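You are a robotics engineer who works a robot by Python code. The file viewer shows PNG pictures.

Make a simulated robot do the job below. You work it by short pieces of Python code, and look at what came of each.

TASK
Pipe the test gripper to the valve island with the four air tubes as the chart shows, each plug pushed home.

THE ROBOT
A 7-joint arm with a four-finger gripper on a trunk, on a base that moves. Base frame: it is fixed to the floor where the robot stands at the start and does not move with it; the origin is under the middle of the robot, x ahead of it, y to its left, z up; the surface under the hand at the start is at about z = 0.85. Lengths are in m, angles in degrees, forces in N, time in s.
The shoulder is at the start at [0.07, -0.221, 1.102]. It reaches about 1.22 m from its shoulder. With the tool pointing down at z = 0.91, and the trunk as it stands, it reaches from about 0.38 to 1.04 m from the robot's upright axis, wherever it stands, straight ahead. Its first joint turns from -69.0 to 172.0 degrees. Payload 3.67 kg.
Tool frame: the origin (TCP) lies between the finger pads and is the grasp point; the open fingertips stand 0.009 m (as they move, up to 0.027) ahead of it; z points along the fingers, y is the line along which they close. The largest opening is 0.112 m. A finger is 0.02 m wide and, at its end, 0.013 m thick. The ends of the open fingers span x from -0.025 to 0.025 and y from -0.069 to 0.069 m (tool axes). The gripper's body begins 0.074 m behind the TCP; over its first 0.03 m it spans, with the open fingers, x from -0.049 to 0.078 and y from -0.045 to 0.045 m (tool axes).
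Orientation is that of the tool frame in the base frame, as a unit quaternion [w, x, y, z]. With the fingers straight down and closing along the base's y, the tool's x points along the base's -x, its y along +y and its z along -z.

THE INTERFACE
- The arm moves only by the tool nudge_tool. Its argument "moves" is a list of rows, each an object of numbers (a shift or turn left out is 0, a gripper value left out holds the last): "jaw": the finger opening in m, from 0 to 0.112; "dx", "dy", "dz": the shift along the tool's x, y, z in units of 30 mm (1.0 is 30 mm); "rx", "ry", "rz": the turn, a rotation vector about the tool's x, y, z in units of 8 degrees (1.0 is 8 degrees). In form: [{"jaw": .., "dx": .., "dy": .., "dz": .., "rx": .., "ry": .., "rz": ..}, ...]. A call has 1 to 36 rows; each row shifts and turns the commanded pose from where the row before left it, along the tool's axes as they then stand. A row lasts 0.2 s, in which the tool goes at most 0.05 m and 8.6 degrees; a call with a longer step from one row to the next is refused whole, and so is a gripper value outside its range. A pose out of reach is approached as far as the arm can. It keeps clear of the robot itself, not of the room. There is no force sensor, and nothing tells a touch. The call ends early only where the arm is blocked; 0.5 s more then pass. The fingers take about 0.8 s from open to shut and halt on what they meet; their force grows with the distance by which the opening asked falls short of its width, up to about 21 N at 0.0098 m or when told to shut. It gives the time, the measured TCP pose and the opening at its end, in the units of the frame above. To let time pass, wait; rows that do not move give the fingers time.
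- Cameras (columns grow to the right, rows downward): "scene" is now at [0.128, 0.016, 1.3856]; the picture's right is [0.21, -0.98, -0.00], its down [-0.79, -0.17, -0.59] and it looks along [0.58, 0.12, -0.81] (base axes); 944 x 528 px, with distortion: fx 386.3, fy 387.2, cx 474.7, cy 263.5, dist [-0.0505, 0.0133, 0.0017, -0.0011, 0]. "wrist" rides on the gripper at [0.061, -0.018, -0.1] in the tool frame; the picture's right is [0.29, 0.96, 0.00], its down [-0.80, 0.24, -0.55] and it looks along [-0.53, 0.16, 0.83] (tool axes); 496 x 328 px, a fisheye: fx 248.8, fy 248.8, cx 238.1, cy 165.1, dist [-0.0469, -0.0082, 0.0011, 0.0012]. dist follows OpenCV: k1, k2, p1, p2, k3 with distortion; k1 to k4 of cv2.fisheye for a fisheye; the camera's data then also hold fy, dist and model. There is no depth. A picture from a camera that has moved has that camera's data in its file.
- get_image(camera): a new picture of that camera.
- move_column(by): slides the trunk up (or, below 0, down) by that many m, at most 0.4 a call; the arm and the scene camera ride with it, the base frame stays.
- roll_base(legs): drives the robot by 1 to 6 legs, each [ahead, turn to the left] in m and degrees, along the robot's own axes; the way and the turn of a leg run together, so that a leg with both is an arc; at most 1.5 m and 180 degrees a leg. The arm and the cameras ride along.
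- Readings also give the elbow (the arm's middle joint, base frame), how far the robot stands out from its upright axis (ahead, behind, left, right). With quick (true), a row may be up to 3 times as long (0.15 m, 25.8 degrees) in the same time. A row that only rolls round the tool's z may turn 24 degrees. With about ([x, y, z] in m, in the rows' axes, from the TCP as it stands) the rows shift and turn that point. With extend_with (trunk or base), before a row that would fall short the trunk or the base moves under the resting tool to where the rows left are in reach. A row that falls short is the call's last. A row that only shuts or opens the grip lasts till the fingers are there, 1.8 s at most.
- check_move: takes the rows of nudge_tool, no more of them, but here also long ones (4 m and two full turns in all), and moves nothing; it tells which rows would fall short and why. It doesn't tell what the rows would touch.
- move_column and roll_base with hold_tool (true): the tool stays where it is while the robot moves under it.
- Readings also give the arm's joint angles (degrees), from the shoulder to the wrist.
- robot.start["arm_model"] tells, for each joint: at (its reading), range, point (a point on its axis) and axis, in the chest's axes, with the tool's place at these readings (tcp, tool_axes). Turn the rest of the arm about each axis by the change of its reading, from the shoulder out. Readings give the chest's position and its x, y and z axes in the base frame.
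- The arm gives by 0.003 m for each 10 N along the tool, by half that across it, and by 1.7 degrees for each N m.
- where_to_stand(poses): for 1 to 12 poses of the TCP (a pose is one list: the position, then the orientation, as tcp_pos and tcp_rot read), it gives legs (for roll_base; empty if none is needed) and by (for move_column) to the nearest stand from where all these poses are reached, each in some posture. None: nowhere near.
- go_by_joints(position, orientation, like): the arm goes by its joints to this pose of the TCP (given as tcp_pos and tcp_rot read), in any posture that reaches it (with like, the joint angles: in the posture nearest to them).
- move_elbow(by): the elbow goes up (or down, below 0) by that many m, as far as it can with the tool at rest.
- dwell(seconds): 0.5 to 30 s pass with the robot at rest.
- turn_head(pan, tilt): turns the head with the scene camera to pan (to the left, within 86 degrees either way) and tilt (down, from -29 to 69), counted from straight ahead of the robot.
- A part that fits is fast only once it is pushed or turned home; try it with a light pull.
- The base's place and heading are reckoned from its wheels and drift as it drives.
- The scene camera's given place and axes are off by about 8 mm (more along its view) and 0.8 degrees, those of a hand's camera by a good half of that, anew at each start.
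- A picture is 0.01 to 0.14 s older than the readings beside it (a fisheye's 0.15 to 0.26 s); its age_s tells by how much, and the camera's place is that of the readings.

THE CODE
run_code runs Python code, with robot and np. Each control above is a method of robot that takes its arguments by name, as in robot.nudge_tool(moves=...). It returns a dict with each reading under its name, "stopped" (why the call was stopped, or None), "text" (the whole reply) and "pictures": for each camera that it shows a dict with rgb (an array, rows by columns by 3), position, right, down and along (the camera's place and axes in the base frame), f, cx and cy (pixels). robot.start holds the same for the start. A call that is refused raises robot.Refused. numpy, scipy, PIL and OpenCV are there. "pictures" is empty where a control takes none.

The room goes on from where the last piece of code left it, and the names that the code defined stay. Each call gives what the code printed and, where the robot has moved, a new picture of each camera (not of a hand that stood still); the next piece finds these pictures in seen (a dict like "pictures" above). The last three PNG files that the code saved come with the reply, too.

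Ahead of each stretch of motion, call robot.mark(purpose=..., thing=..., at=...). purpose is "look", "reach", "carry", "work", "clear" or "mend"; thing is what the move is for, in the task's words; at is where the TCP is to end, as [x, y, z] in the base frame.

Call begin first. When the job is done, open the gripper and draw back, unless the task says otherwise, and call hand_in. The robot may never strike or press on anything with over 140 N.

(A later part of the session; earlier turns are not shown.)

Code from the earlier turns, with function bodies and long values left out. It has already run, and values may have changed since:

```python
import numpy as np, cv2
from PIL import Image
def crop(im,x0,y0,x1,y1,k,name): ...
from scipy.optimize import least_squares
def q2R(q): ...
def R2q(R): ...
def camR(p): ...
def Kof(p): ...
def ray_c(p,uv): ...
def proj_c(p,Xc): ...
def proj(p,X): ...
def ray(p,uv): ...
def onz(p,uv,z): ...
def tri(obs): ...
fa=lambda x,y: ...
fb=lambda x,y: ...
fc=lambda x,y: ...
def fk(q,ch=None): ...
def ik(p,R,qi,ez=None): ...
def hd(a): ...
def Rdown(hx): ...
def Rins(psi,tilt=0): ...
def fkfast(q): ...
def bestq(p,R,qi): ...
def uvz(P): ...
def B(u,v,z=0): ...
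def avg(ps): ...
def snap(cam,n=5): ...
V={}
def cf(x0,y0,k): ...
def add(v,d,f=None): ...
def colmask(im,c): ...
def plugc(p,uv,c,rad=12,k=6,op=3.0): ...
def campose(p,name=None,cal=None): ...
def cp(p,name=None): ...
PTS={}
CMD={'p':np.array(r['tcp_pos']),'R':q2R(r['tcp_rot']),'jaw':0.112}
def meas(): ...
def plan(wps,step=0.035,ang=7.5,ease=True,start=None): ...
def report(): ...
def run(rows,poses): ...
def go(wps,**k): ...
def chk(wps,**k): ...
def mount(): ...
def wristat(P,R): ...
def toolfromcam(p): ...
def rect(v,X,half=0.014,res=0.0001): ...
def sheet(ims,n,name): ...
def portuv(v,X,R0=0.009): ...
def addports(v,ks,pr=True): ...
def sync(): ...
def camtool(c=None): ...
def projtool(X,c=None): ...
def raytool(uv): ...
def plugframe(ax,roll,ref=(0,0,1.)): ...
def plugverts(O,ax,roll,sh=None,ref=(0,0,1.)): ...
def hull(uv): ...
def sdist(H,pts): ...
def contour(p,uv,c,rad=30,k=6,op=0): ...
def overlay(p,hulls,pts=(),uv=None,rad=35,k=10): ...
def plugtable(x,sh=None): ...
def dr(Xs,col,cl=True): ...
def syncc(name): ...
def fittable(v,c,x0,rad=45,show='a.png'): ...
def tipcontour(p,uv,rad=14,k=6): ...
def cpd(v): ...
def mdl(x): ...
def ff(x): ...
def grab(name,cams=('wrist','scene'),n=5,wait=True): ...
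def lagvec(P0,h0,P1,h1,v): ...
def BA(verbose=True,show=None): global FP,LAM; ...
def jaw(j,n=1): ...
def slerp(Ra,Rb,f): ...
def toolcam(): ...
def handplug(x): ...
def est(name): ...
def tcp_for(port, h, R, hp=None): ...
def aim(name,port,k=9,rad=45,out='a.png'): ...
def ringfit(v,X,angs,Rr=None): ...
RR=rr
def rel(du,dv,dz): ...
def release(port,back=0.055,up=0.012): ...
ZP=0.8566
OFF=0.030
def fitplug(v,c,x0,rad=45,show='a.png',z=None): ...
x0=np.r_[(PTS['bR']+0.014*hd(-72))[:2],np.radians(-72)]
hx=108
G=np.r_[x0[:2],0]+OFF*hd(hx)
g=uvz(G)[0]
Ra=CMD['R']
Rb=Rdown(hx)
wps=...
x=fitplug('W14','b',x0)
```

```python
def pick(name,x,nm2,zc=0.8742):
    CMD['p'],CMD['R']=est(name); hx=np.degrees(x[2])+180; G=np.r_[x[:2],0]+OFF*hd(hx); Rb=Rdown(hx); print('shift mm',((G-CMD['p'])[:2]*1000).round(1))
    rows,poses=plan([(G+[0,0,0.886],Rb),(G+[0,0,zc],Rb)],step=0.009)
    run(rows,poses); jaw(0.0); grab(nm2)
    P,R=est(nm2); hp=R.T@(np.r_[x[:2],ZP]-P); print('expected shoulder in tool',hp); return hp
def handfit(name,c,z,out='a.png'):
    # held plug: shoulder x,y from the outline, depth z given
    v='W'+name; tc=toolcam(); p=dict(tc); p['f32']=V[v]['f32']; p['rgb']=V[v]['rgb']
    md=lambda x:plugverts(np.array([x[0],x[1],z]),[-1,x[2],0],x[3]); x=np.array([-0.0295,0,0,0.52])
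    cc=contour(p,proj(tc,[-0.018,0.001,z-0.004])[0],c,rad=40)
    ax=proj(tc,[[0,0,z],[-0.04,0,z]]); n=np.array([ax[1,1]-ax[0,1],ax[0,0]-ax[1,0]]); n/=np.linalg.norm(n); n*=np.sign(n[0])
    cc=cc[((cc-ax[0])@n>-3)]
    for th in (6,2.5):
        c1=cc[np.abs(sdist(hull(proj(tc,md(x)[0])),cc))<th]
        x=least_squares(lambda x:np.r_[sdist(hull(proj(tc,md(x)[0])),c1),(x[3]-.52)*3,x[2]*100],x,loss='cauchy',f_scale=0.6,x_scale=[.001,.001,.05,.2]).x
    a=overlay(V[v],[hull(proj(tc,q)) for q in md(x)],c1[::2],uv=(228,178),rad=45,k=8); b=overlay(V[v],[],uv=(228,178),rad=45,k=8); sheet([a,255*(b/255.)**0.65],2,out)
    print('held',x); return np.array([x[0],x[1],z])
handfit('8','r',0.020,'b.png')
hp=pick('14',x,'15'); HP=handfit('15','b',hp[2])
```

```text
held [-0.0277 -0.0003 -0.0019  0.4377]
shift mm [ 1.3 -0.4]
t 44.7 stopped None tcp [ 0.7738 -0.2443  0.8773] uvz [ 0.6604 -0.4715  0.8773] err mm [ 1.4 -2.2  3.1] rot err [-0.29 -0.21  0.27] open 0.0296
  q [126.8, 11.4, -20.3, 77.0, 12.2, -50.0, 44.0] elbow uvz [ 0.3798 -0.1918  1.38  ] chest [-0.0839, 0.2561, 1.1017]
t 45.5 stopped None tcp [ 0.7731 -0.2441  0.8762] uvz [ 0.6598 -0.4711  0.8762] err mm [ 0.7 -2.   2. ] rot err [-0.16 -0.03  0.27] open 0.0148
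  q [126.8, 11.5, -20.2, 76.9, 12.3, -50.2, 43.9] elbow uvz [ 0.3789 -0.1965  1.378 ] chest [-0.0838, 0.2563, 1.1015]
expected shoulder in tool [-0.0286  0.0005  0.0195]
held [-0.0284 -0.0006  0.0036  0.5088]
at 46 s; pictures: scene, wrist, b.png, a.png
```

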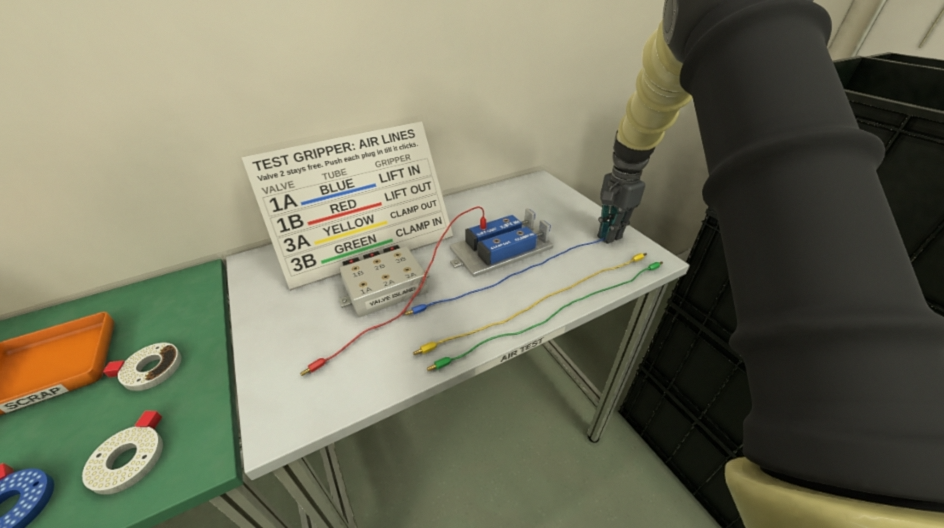

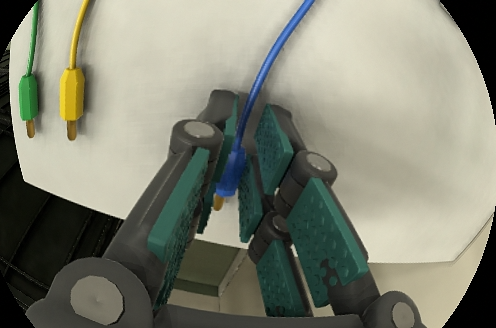

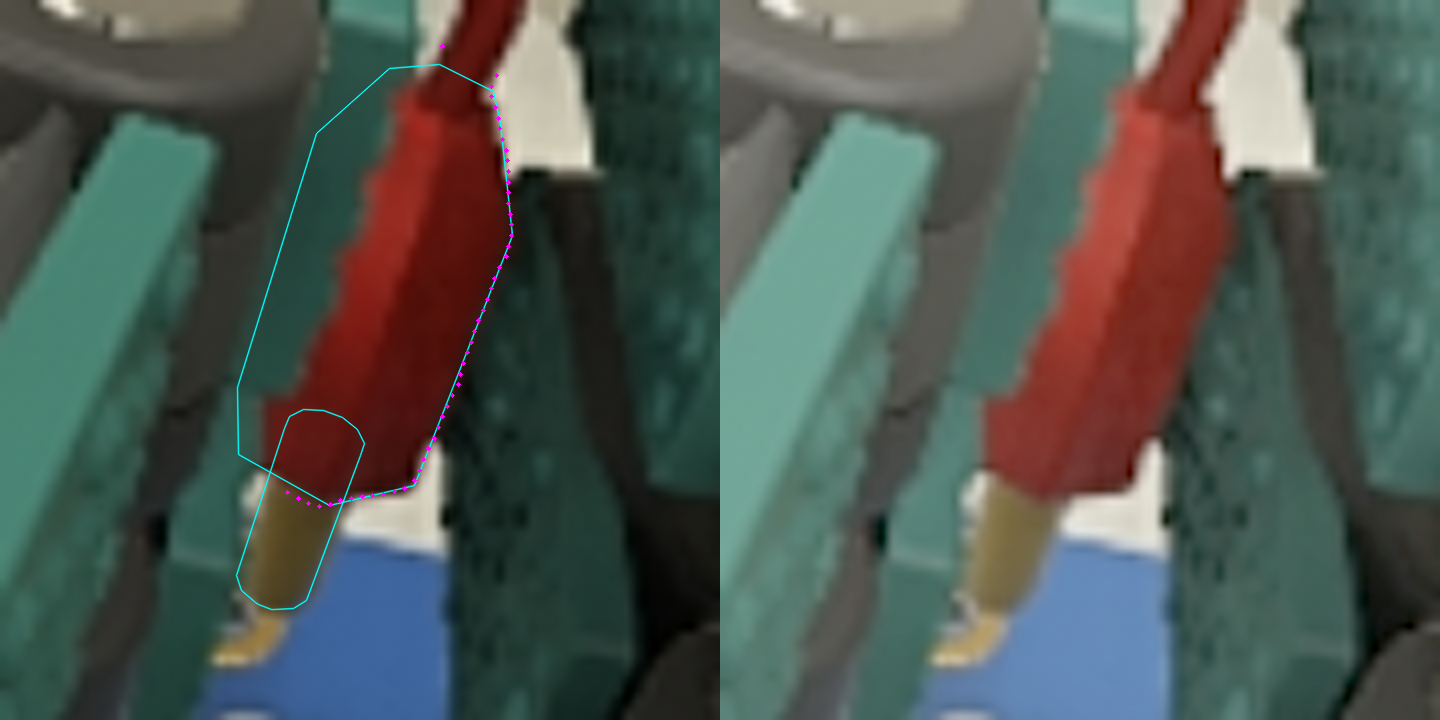

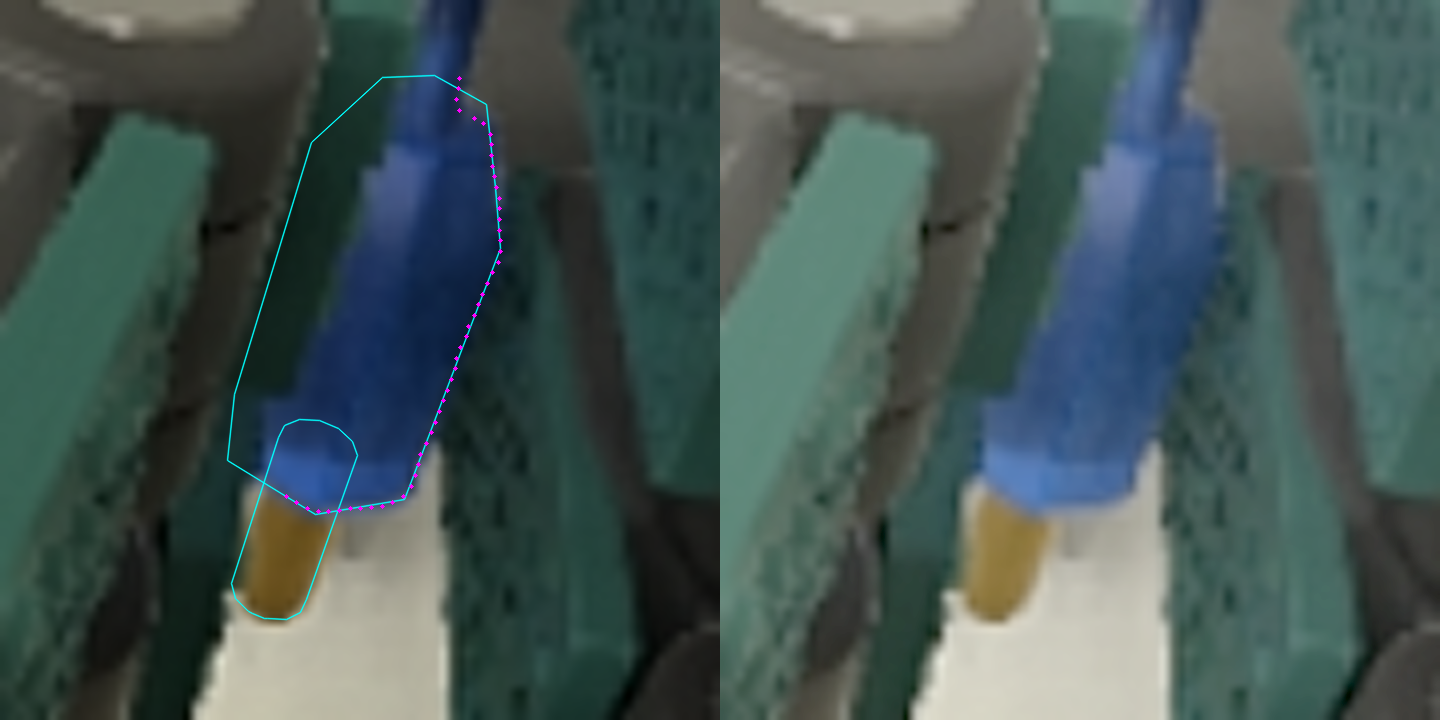

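```python
HP=np.array([-0.0284,-0.0002,0.0197])
Ra=CMD['R'];Rb=Rins(18); c=uvz(CMD['p'])[0]; H=tcp_for('LI',0.024,Rb)
wps=[(B(c[0]+0.002,c[1]+0.004,0.915),slerp(Ra,Rb,0.03)),(B(0.69,-0.37,1.02),slerp(Ra,Rb,0.45)),(B(0.765,-0.25,1.03),slerp(Ra,Rb,0.92)),(H+[0,0,0.035],Rb)]
chk(wps)
robot.mark(purpose='carry',thing='blue tube, plug to LIFT IN',at=list(tcp_for('LI',0.01,Rb)))
go(wps); grab('16'); aim('16','LI',rad=60,k=6)
crop(V['S16']['rgb'],380,150,700,350,4,'b.png')
```

```text
18 rows every row is in reach
t 51.2 stopped None tcp [0.8058 0.0057 0.9878] uvz [ 0.7681 -0.2436  0.9878] err mm [ 0.7 -2.2 -0.2] rot err [-0.21 -0.2   0.31] open 0.0148
  q [72.3, 63.4, 98.6, 112.0, -16.6, 31.6, 97.3] elbow uvz [ 0.1194 -0.4644  1.0269] chest [-0.0821, 0.2571, 1.1016]
shoulder-port by readings (u,v,z) mm [ 0.6 -1.5 59.1] axis lean deg [-0.03  0.24]
at 52 s; pictures: scene, wrist, a.png, b.png
```

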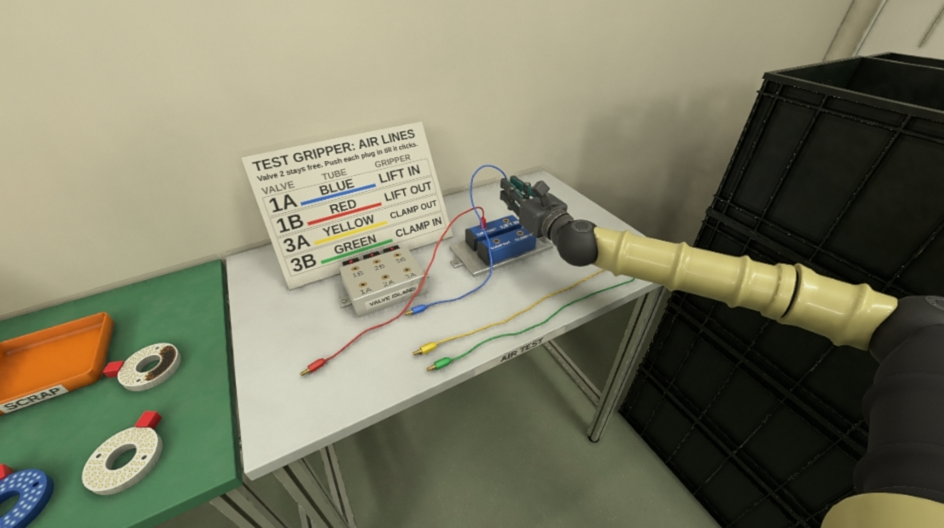

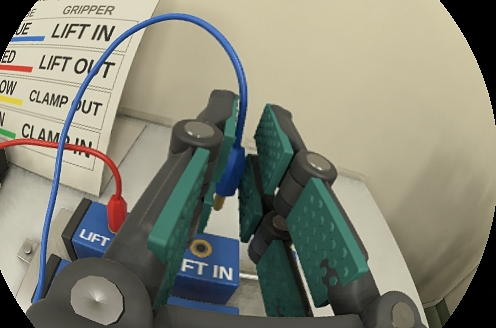

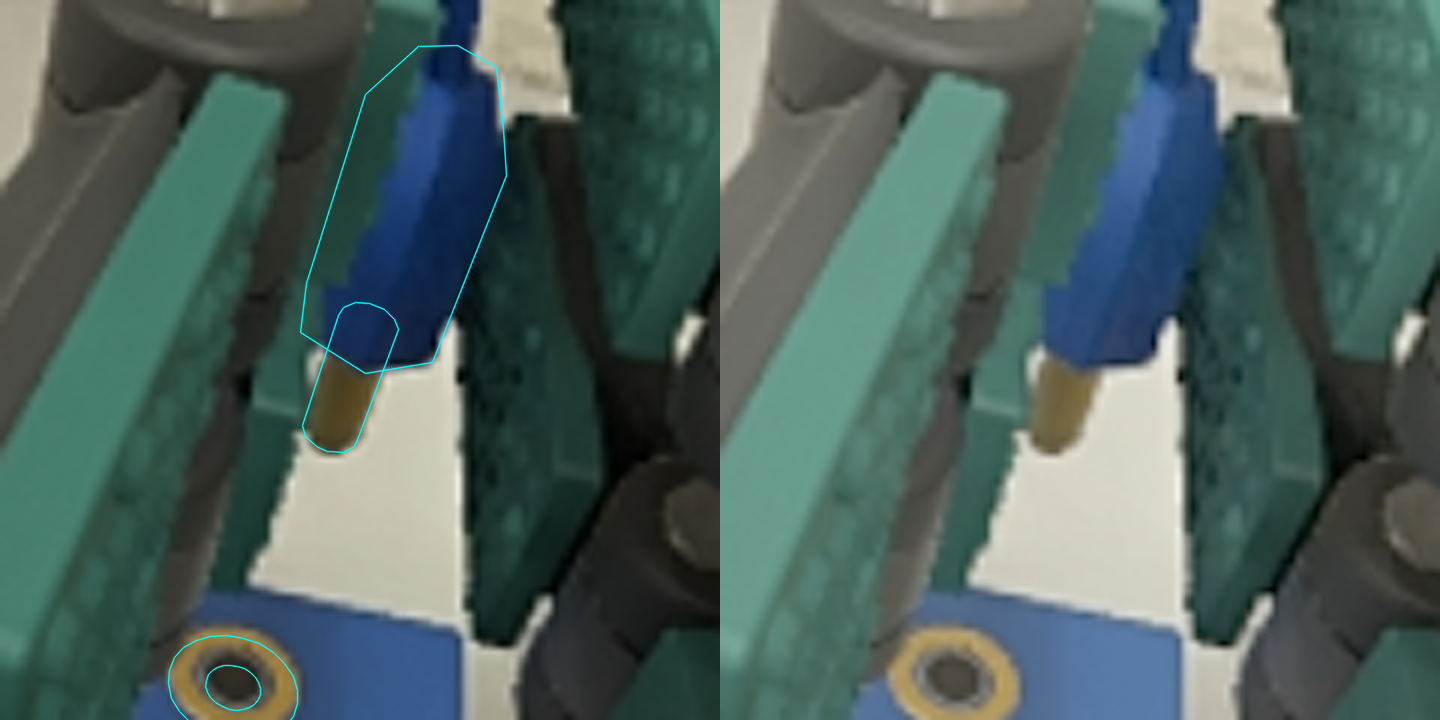

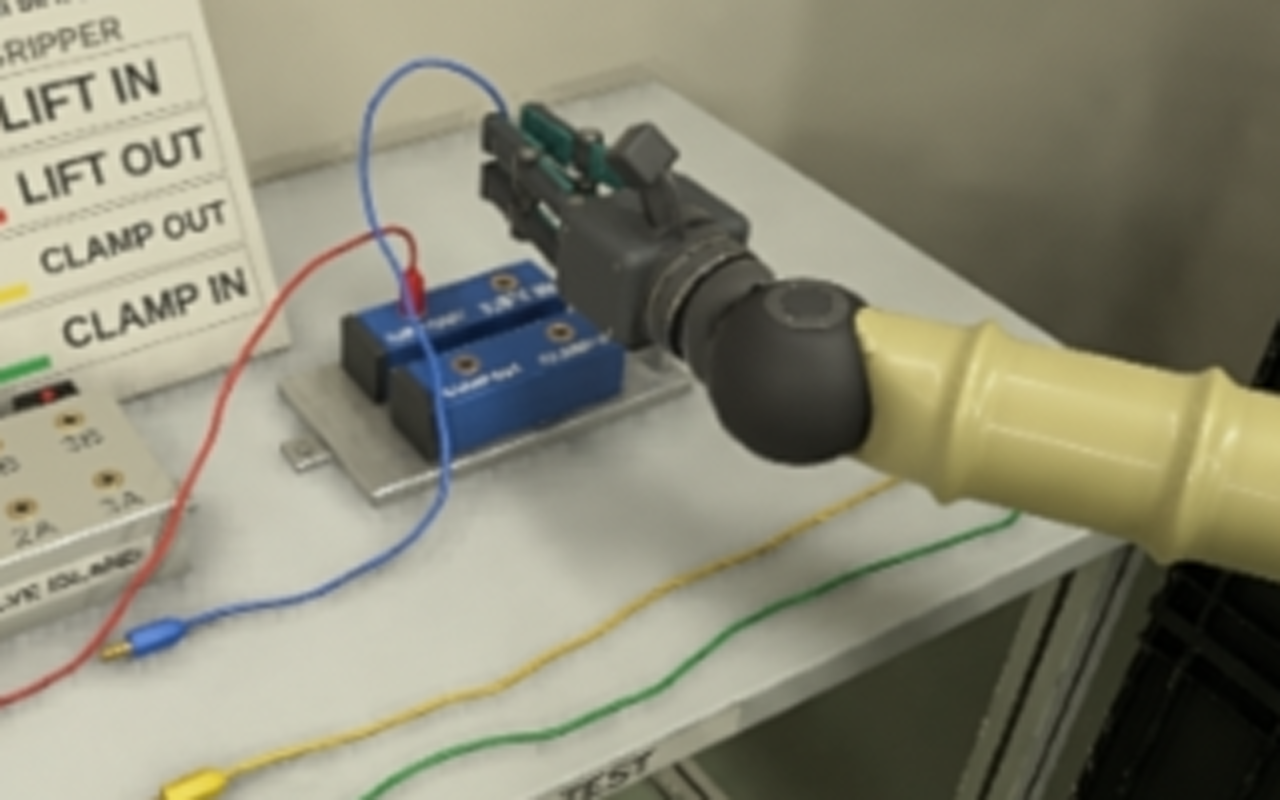

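```python
def offs(name,port,angs=range(165,315,8)):
    v='W'+name; X,rr,n,e=ringfit(v,PTS[port],angs,RR); P,R=toolfromcam(V[v]); d=uvz(P+R@HP-X)[0]
    P2,R2=est(name); d2=uvz(P2+R2@HP-PTS[port])[0]
    print('shoulder - ring by camera',(d*1000).round(2),'by readings',(d2*1000).round(2),'n',n,'res',round(e,2)); d[2]=(d[2]+d2[2])/2; return d
d=offs('16','LI',range(170,420,10))
go([(rel(-d[0],-d[1],0.020-d[2]),CMD['R'])],step=0.015); grab('17'); aim('17','LI'); d=offs('17','LI')
```

```text
shoulder - ring by camera [-0.25 -0.87 59.3 ] by readings [ 0.64 -1.49 59.05] n 25 res 0.1
t 52.9 stopped None tcp [0.8054 0.008  0.9487] uvz [ 0.7685 -0.2413  0.9487] err mm [ 0.3 -0.9 -0.1] rot err [-0.29 -0.21  0.39] open 0.0148
  q [68.0, 62.6, 99.5, 110.8, -22.7, 31.6, 101.1] elbow uvz [ 0.1214 -0.4596  1.0041] chest [-0.0822, 0.2573, 1.1016]
shoulder-port by readings (u,v,z) mm [ 0.4 -0.5 20.5] axis lean deg [-0.07  0.27]
shoulder - ring by camera [-0.72  0.14 21.14] by readings [ 0.38 -0.53 20.52] n 19 res 0.12
at 53 s; pictures: scene, wrist, a.png
```

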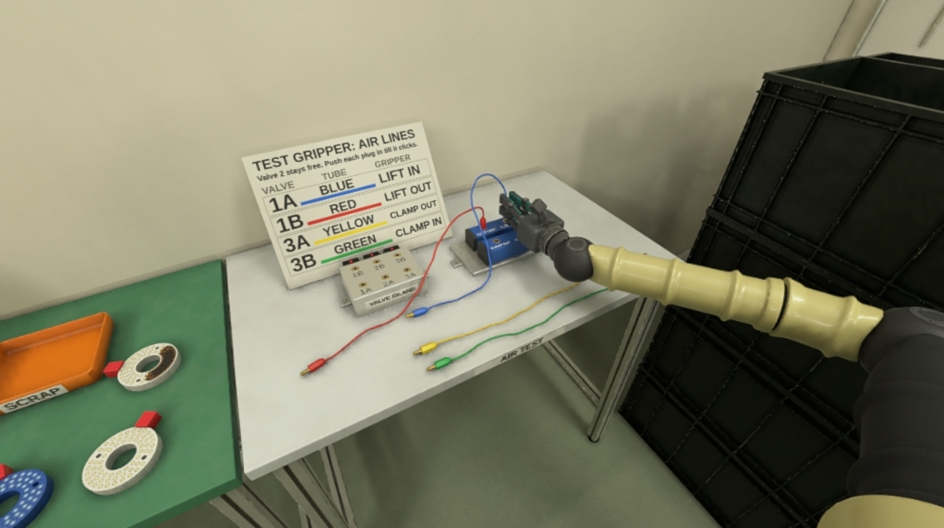

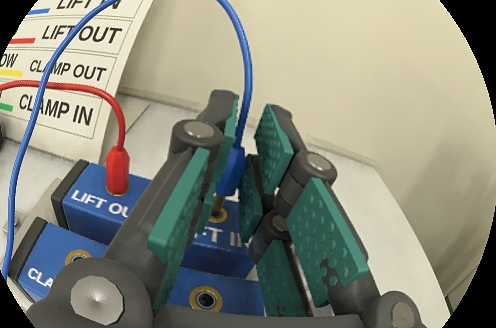

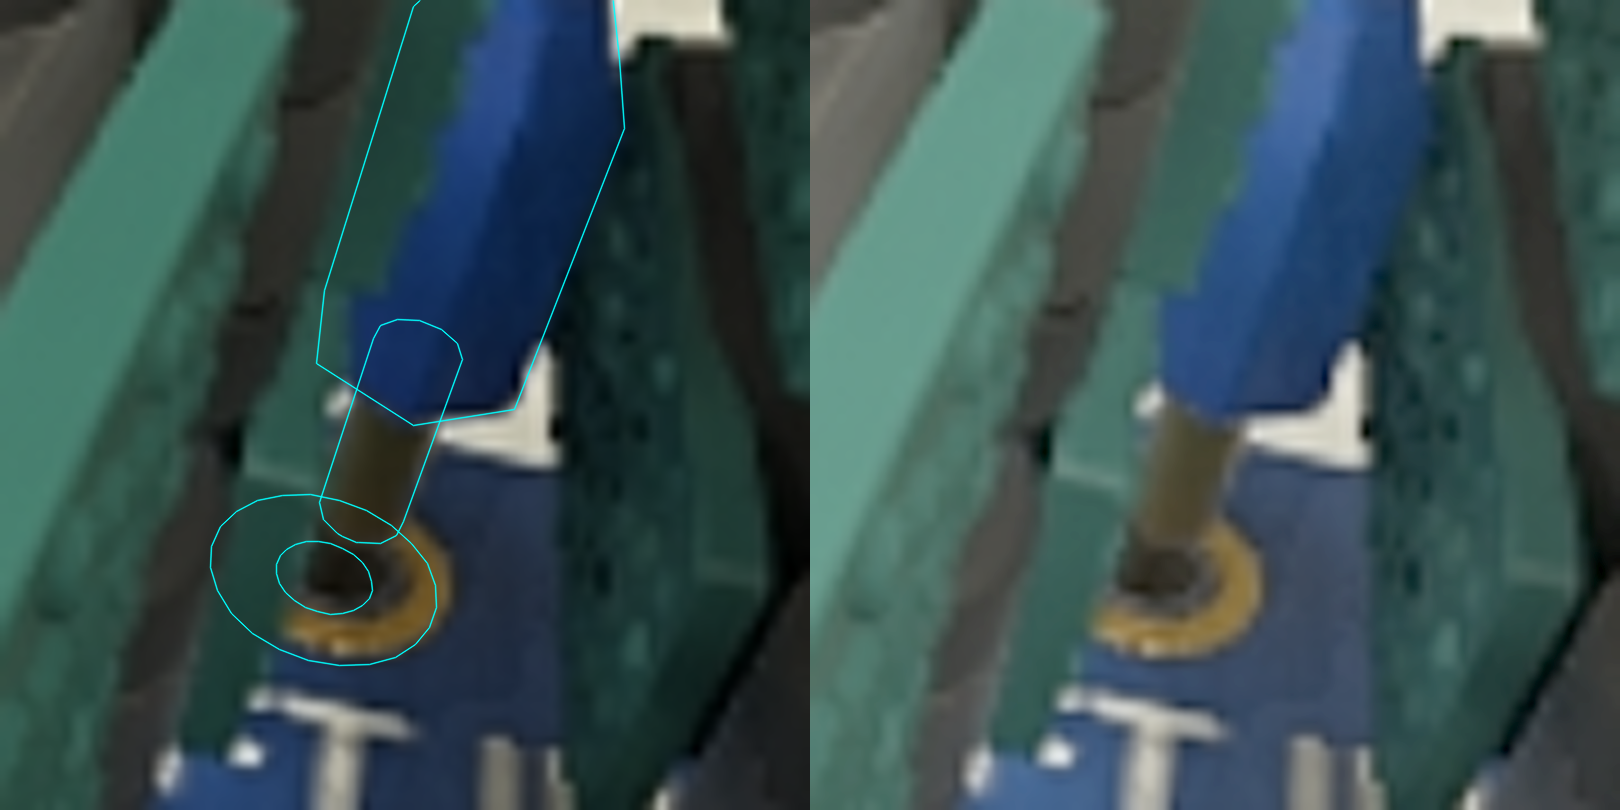

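```python
def press(port,label,d,n1,over=0.0055):
    robot.mark(purpose='work',thing=label+', press plug home',at=list(tcp_for(port,0,CMD['R'])))
    go([(rel(-0.6*d[0],-d[1],-0.003),CMD['R']),(rel(-0.6*d[0],-d[1],-d[2]-over),CMD['R'])],step=0.0045,ease=False); grab(n1); aim(n1,port,out='a.png')
def pull(port,label,n2,up=0.0095):
    robot.mark(purpose='work',thing=label+', light pull on the plug',at=list(tcp_for(port,0.001,CMD['R'])))
    go([(rel(0,0,up),CMD['R'])],step=0.004,ease=False); grab(n2); aim(n2,port,out='b.png')
press('LI','blue tube in LIFT IN',d,'18')
P,R=est('18'); gap=(P+R@HP-PTS['LI'])[2]
if gap<0.001: pull('LI','blue tube in LIFT IN','19')
```

```text
t 55.0 stopped None tcp [0.8043 0.0078 0.9285] uvz [ 0.7673 -0.2411  0.9285] err mm [-1.3 -1.1  6. ] rot err [-0.13 -0.76  0.3 ] open 0.0148
  q [65.1, 62.0, 100.6, 109.9, -27.5, 31.6, 104.1] elbow uvz [ 0.1199 -0.4582  0.9914] chest [-0.0836, 0.2561, 1.1016]
shoulder-port by readings (u,v,z) mm [-0.5  1.1  0.1] axis lean deg [-0.64  0.29]
t 56.5 stopped None tcp [0.8056 0.0073 0.9298] uvz [ 0.7684 -0.242   0.9298] err mm [ 0.  -1.6 -2.2] rot err [-0.36  0.19  0.56] open 0.0148
  q [66.3, 62.3, 99.6, 110.2, -25.3, 31.5, 102.8] elbow uvz [ 0.1199 -0.4583  0.996 ] chest [-0.082, 0.2566, 1.1015]
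shoulder-port by readings (u,v,z) mm [-0.4  0.9  1.2] axis lean deg [0.3  0.05]
at 57 s; pictures: scene, wrist, a.png, b.png
```

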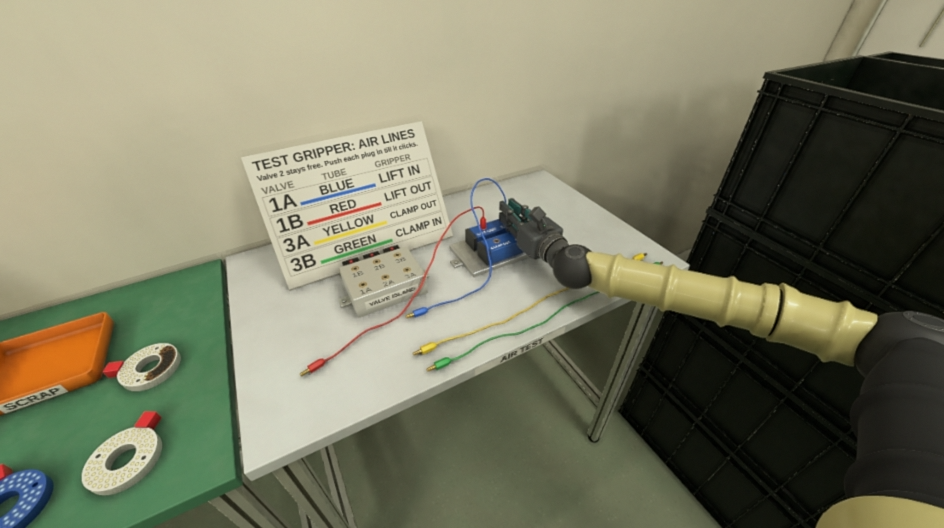

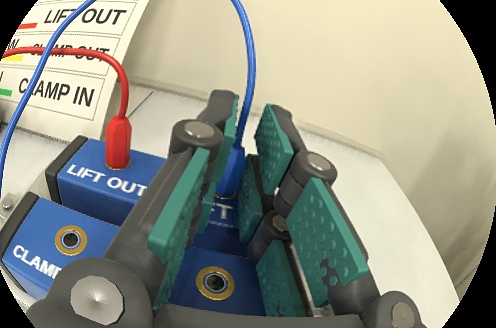

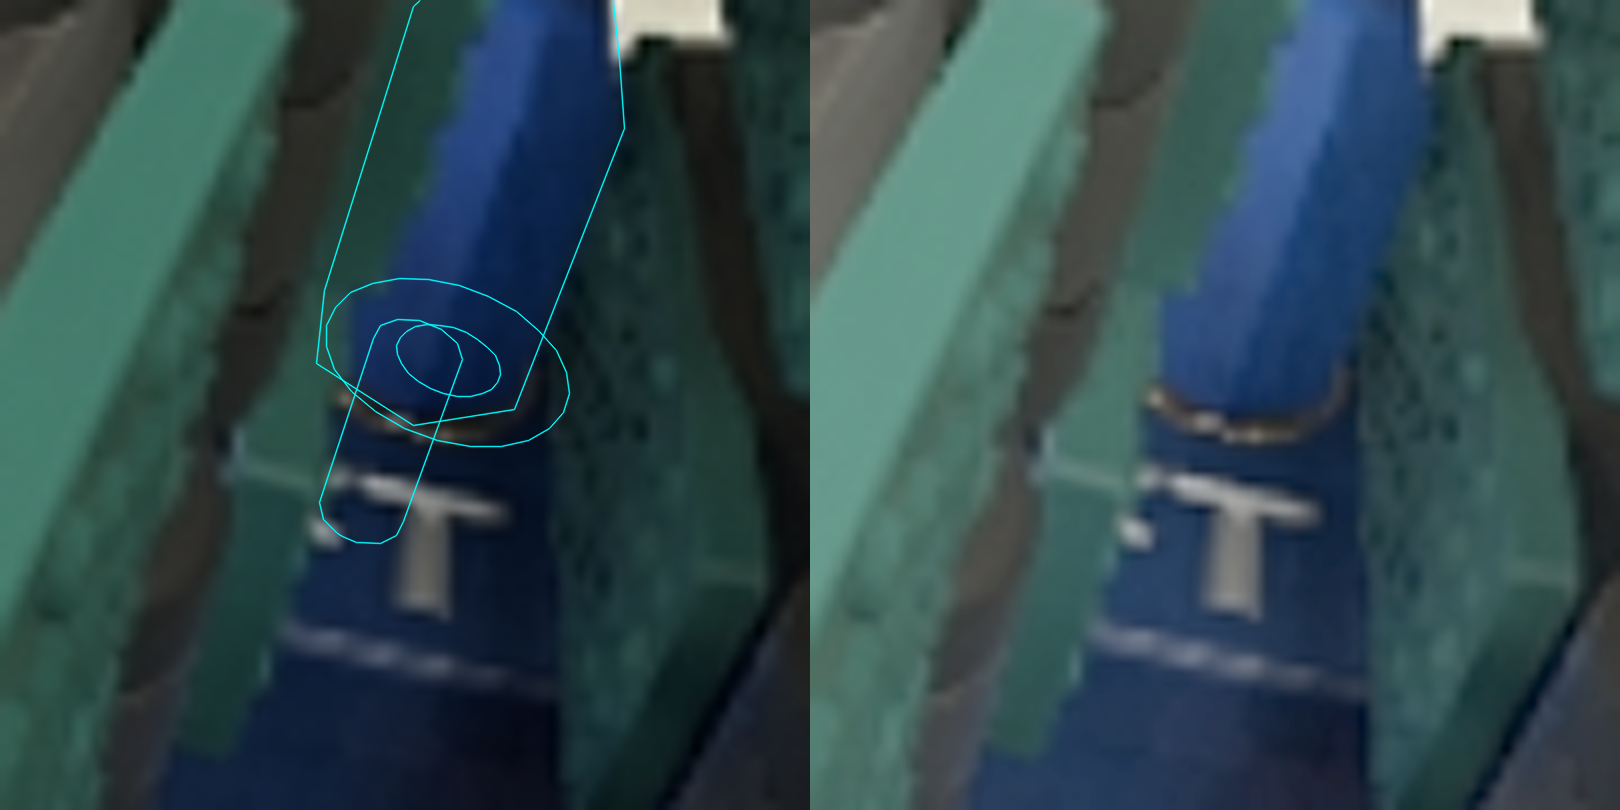

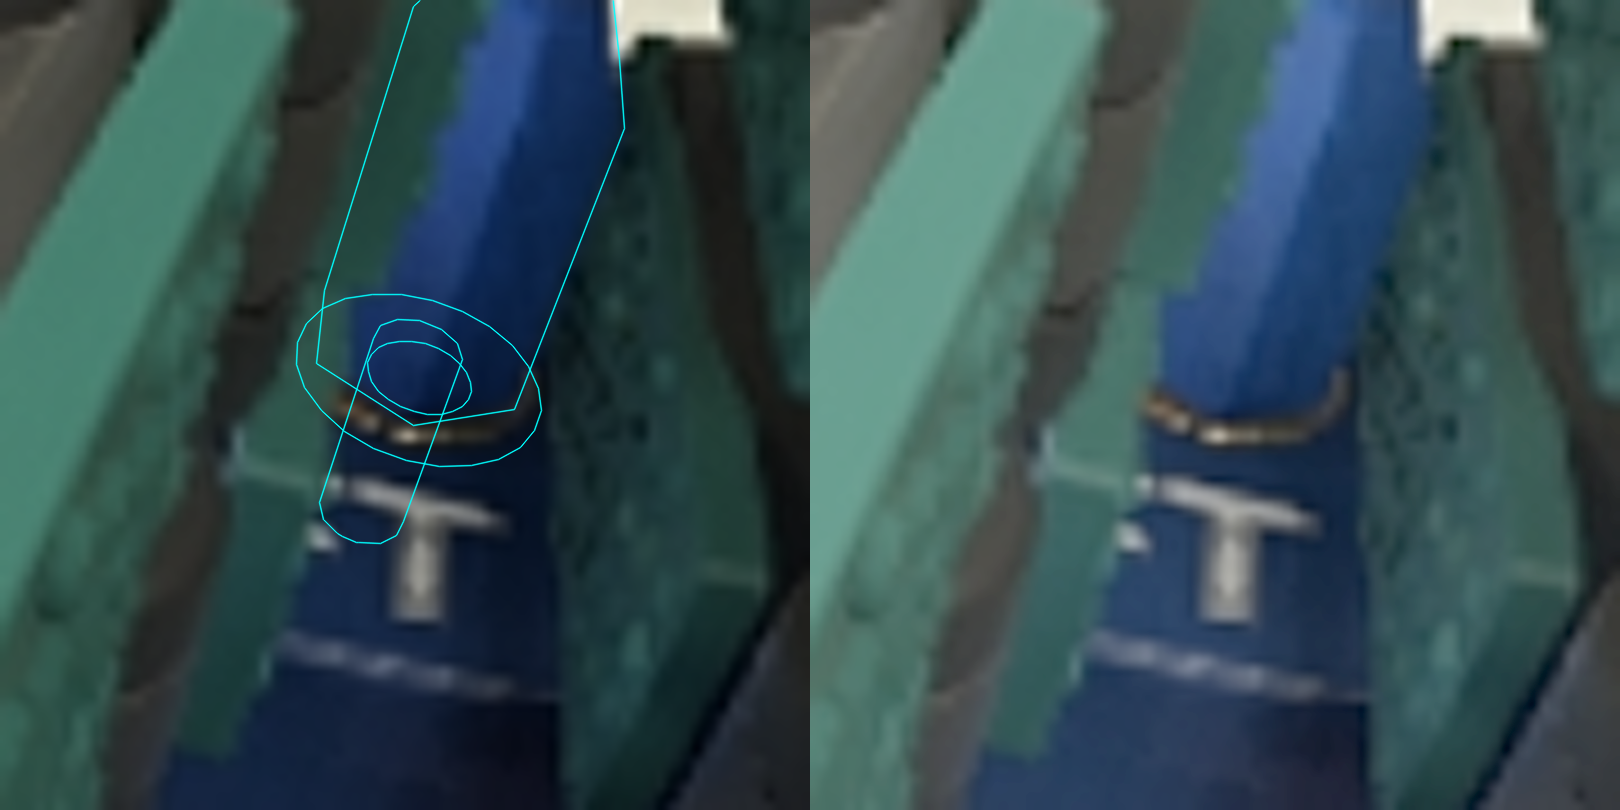

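```python
xy=fitplug('W14','y',np.r_[(PTS['yR']+0.014*hd(-72))[:2],np.radians(-72)],rad=35,show='c.png'); xg=fitplug('W14','g',np.r_[(PTS['gR']+0.014*hd(-72))[:2],np.radians(-72)],rad=35,show=None)
release('LIFT IN'); grab('20'); crop(V['W20']['rgb'],60,60,350,280,4,'b.png')
x0=xy; hx=np.degrees(x0[2])+180; G=np.r_[x0[:2],0]+OFF*hd(hx); g=uvz(G)[0]
CMD['p'],CMD['R']=est('20'); Ra=CMD['R']; Rb=Rdown(hx)
wps=[(B(0.655,-0.29,0.965),slerp(Ra,Rb,0.25)),(B(g[0]+0.01,-0.41,0.955),slerp(Ra,Rb,0.8)),(G+[0,0,0.925],slerp(Ra,Rb,0.98)),(G+[0,0,0.897],Rb)]
chk(wps)
```

```text
shoulder [ 0.6834 -0.2795] uv [ 0.5636 -0.477 ] heading -70.9 roll 5.0
shoulder [ 0.6479 -0.299 ] uv [ 0.5238 -0.4846] heading -70.6 roll 32.0
t 58.8 stopped None tcp [ 0.7543 -0.0091  0.9411] uvz [ 0.7146 -0.2417  0.9411] err mm [ 1.  -1.   0.1] rot err [-0.28 -0.29  0.06] open 0.0297
  q [65.6, 67.8, 99.5, 117.2, -25.8, 33.9, 103.4] elbow uvz [ 0.0724 -0.4704  1.0101] chest [-0.0812, 0.2555, 1.1014]
18 rows every row is in reach
at 59 s; pictures: scene, wrist, c.png, b.png
```

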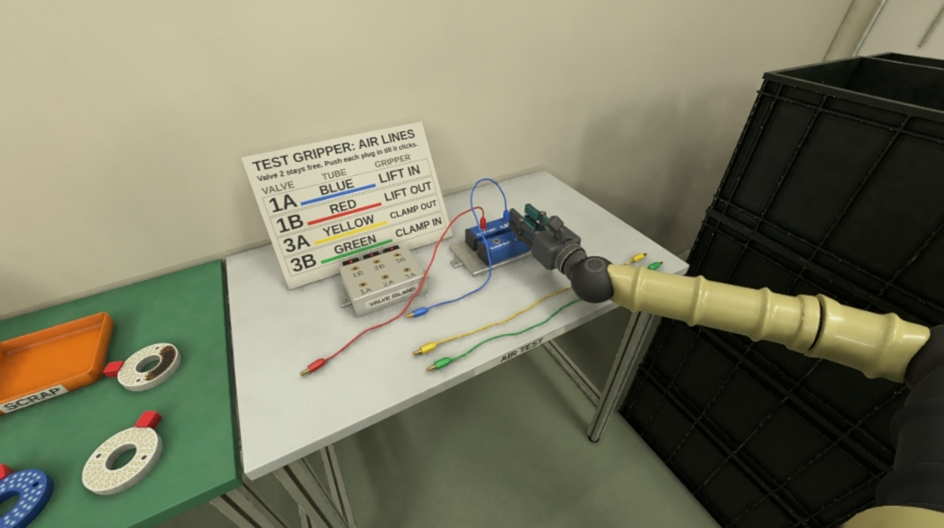

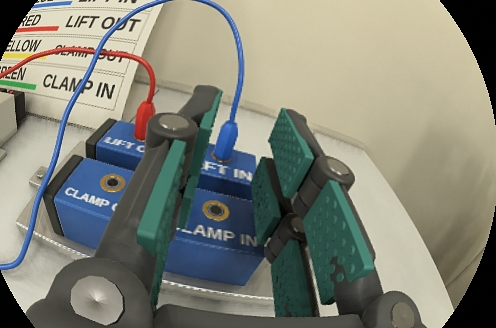

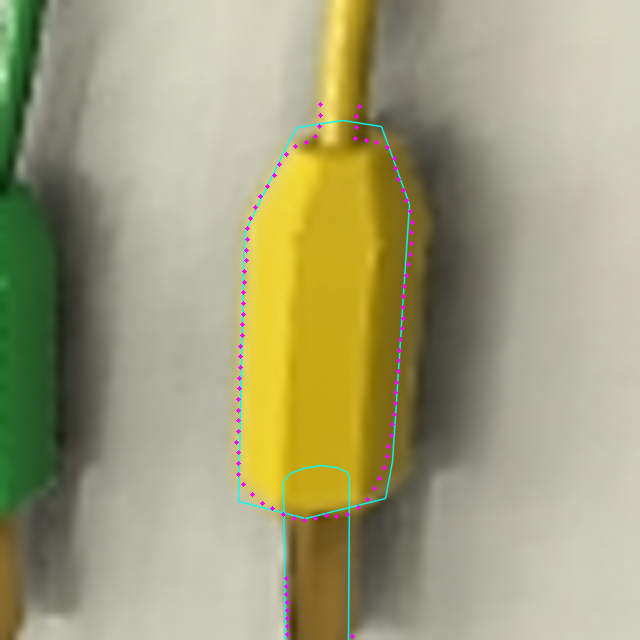

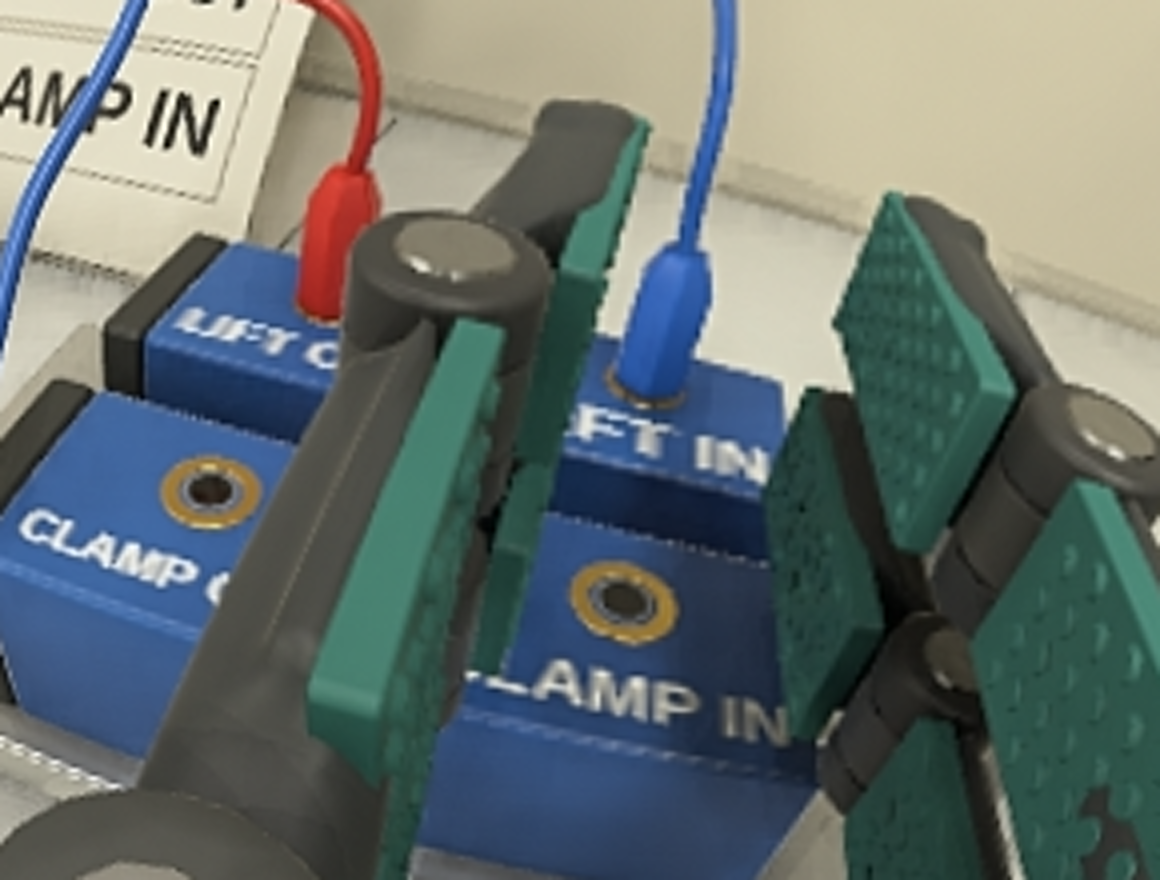

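```python
wps[0]=(wps[0][0],wps[0][1],0.026)
robot.mark(purpose='reach',thing='yellow tube, right plug',at=list(G+[0,0,0.876]))
go(wps); grab('21'); x=fitplug('W21','y',x0)
```

```text
t 64.8 stopped None tcp [ 0.6723 -0.2541  0.8959] uvz [ 0.5609 -0.4494  0.8959] err mm [-1.3 -2.9 -1.1] rot err [0.13 0.19 0.24] open 0.0258
  q [128.4, 61.4, 38.4, 93.6, 107.2, 73.1, -86.3] elbow uvz [ 0.097  -0.4551  1.2502] chest [-0.0826, 0.257, 1.1032]
shoulder [ 0.6823 -0.2801] uv [ 0.5623 -0.4772] heading -72.1 roll 29.0
at 65 s; pictures: scene, wrist, a.png
```

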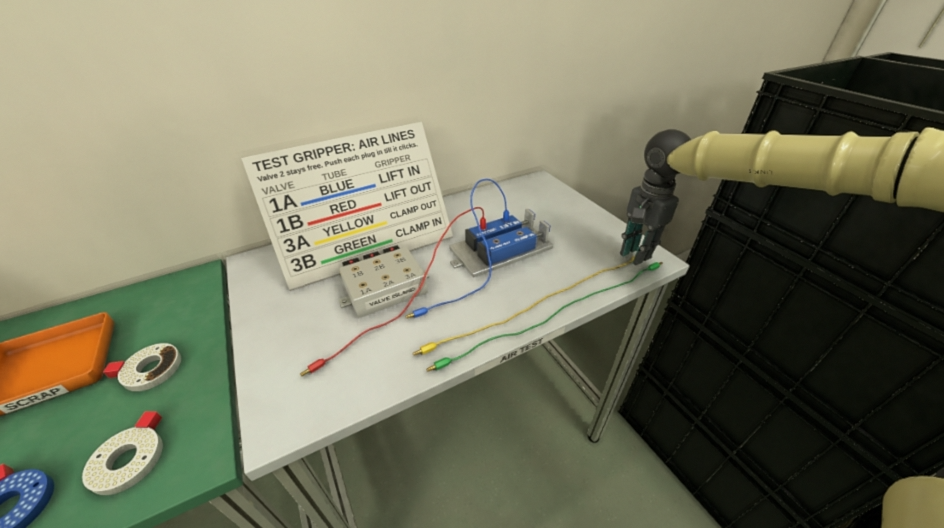

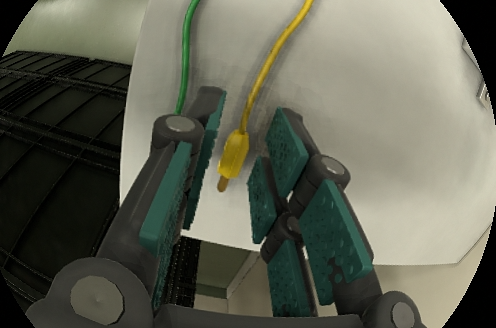

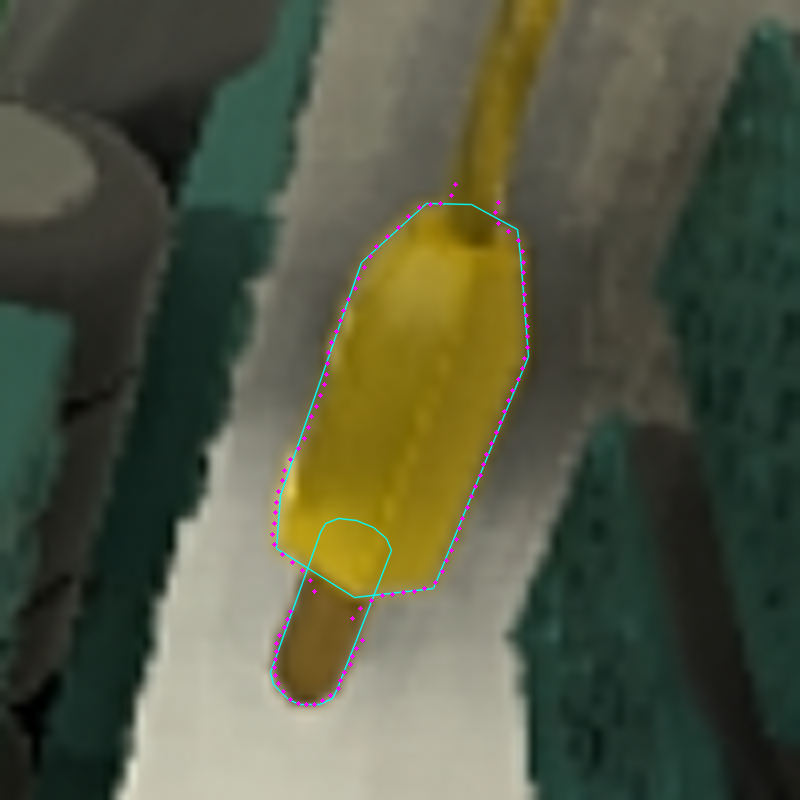

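```python
OFF=0.0305
hp=pick('21',x,'22'); HP=handfit('22','y',hp[2])
```

```text
shift mm [1.2 2.6]
t 66.2 stopped None tcp [ 0.6733 -0.2491  0.8776] uvz [ 0.5634 -0.445   0.8776] err mm [0.4 2.  3.4] rot err [-0.02 -0.41 -0.09] open 0.0258
  q [127.0, 61.0, 38.2, 93.7, 106.6, 71.0, -84.4] elbow uvz [ 0.1031 -0.4547  1.2449] chest [-0.0828, 0.2569, 1.1031]
t 66.8 stopped None tcp [ 0.6722 -0.2507  0.8763] uvz [ 0.5618 -0.4462  0.8763] err mm [-0.7  0.4  2.1] rot err [ 0.03 -0.16  0.07] open 0.0149
  q [126.9, 60.9, 38.1, 93.6, 106.7, 71.1, -84.4] elbow uvz [ 0.1031 -0.4547  1.2449] chest [-0.0827, 0.2567, 1.1029]
expected shoulder in tool [-0.0316  0.0005  0.0198]
held [-0.0314 -0.      0.0199  0.5724]
at 67 s; pictures: scene, wrist, a.png
```

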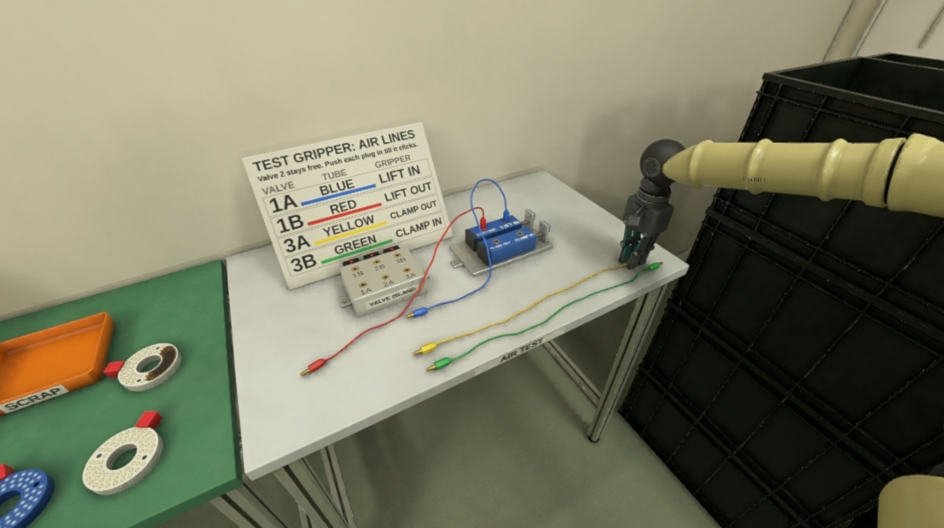

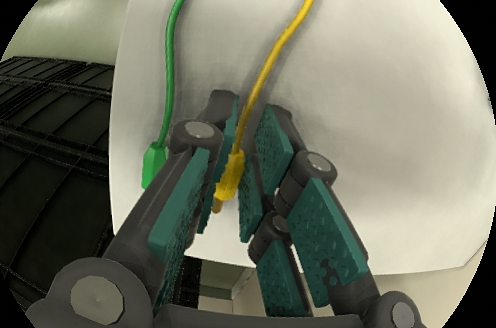

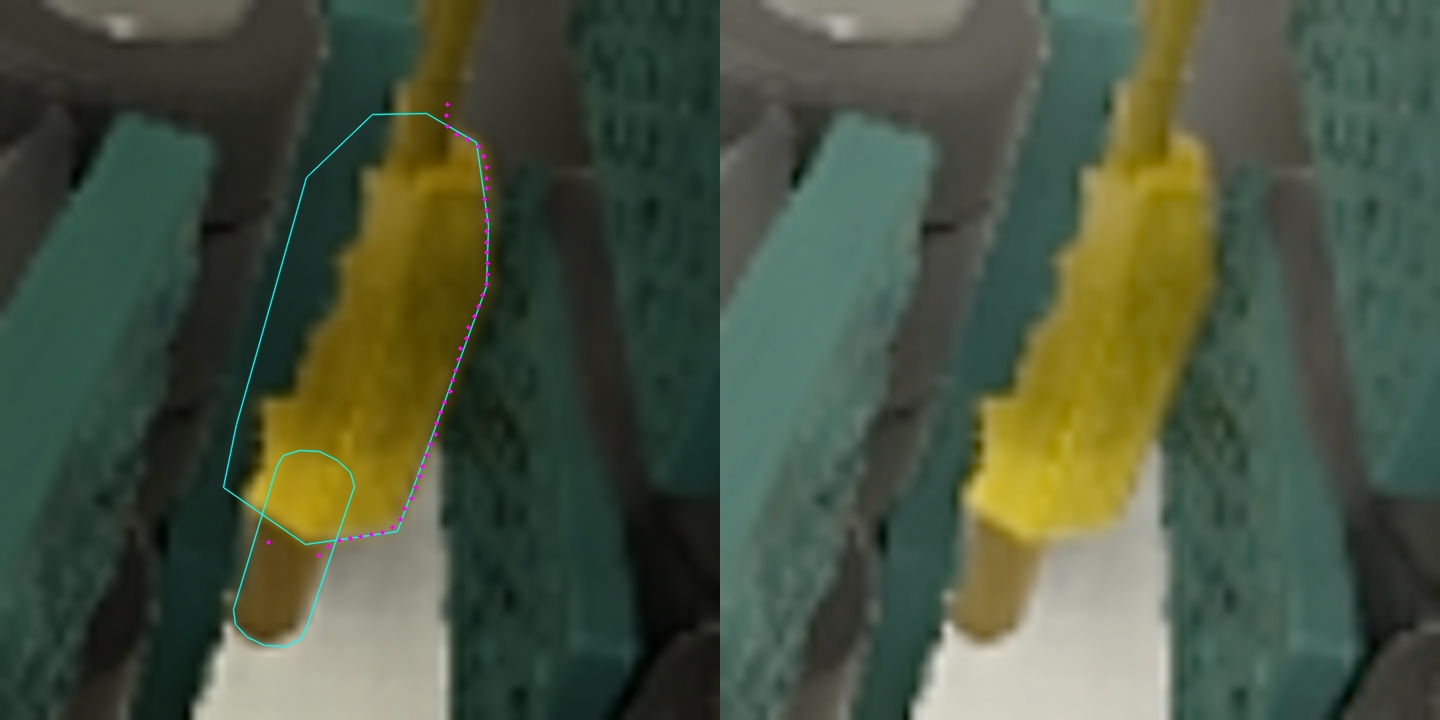

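```python
HP=np.array([-0.0311,-0.0002,0.0198])
def trace(va,pts,vb,curve):
    pa=cp(V[va]);pb=cp(V[vb]); cu=np.array(curve,float); t=np.linspace(0,len(cu)-1,300); C=np.c_[np.interp(t,range(len(cu)),cu[:,0]),np.interp(t,range(len(cu)),cu[:,1])]
    for uv in pts:
        X=pa['position']+np.arange(0.05,0.5,0.001)[:,None]*ray(pa,uv); X=X[X[:,2]>0.849]; q=proj(pb,X); dd=np.linalg.norm(q[:,None]-C[None],axis=2).min(1)
        ii=[i for i in range(1,len(dd)-1) if dd[i]<1.2 and dd[i]<=dd[i-1] and dd[i]<=dd[i+1]]; print(uv,[uvz(X[i])[0].round(3).tolist() for i in ii])
trace('W20',[(235,110),(240,50),(215,10),(150,3),(95,45),(70,95),(52,160),(30,230),(15,263)],'S20',[(507,210),(504,195),(497,183),(487,179),(476,182),(471,195),(473,210),(482,228),(489,245),(491,270),(483,287),(462,297),(430,308)])
crop(V['S22']['rgb'],380,160,580,330,6,'a.png')
```

```text
(235, 110) [[0.785, -0.239, 0.943], [0.995, -0.262, 0.866]]
(240, 50) [[0.798, -0.231, 0.982], [0.8, -0.231, 0.982], [0.87, -0.234, 0.974]]
(215, 10) [[0.768, -0.209, 1.005], [0.77, -0.208, 1.005], [0.816, -0.204, 1.006]]
(150, 3) [[0.715, -0.189, 1.001], [0.798, -0.159, 1.002]]
(95, 45) [[0.765, -0.14, 0.971]]
(70, 95) [[0.736, -0.143, 0.948]]
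(52, 160) [[0.712, -0.145, 0.921]]
(30, 230) [[0.683, -0.137, 0.889]]
(15, 263) [[0.666, -0.123, 0.868], [0.666, -0.122, 0.866], [0.667, -0.12, 0.865]]
at 67 s; pictures: a.png
```

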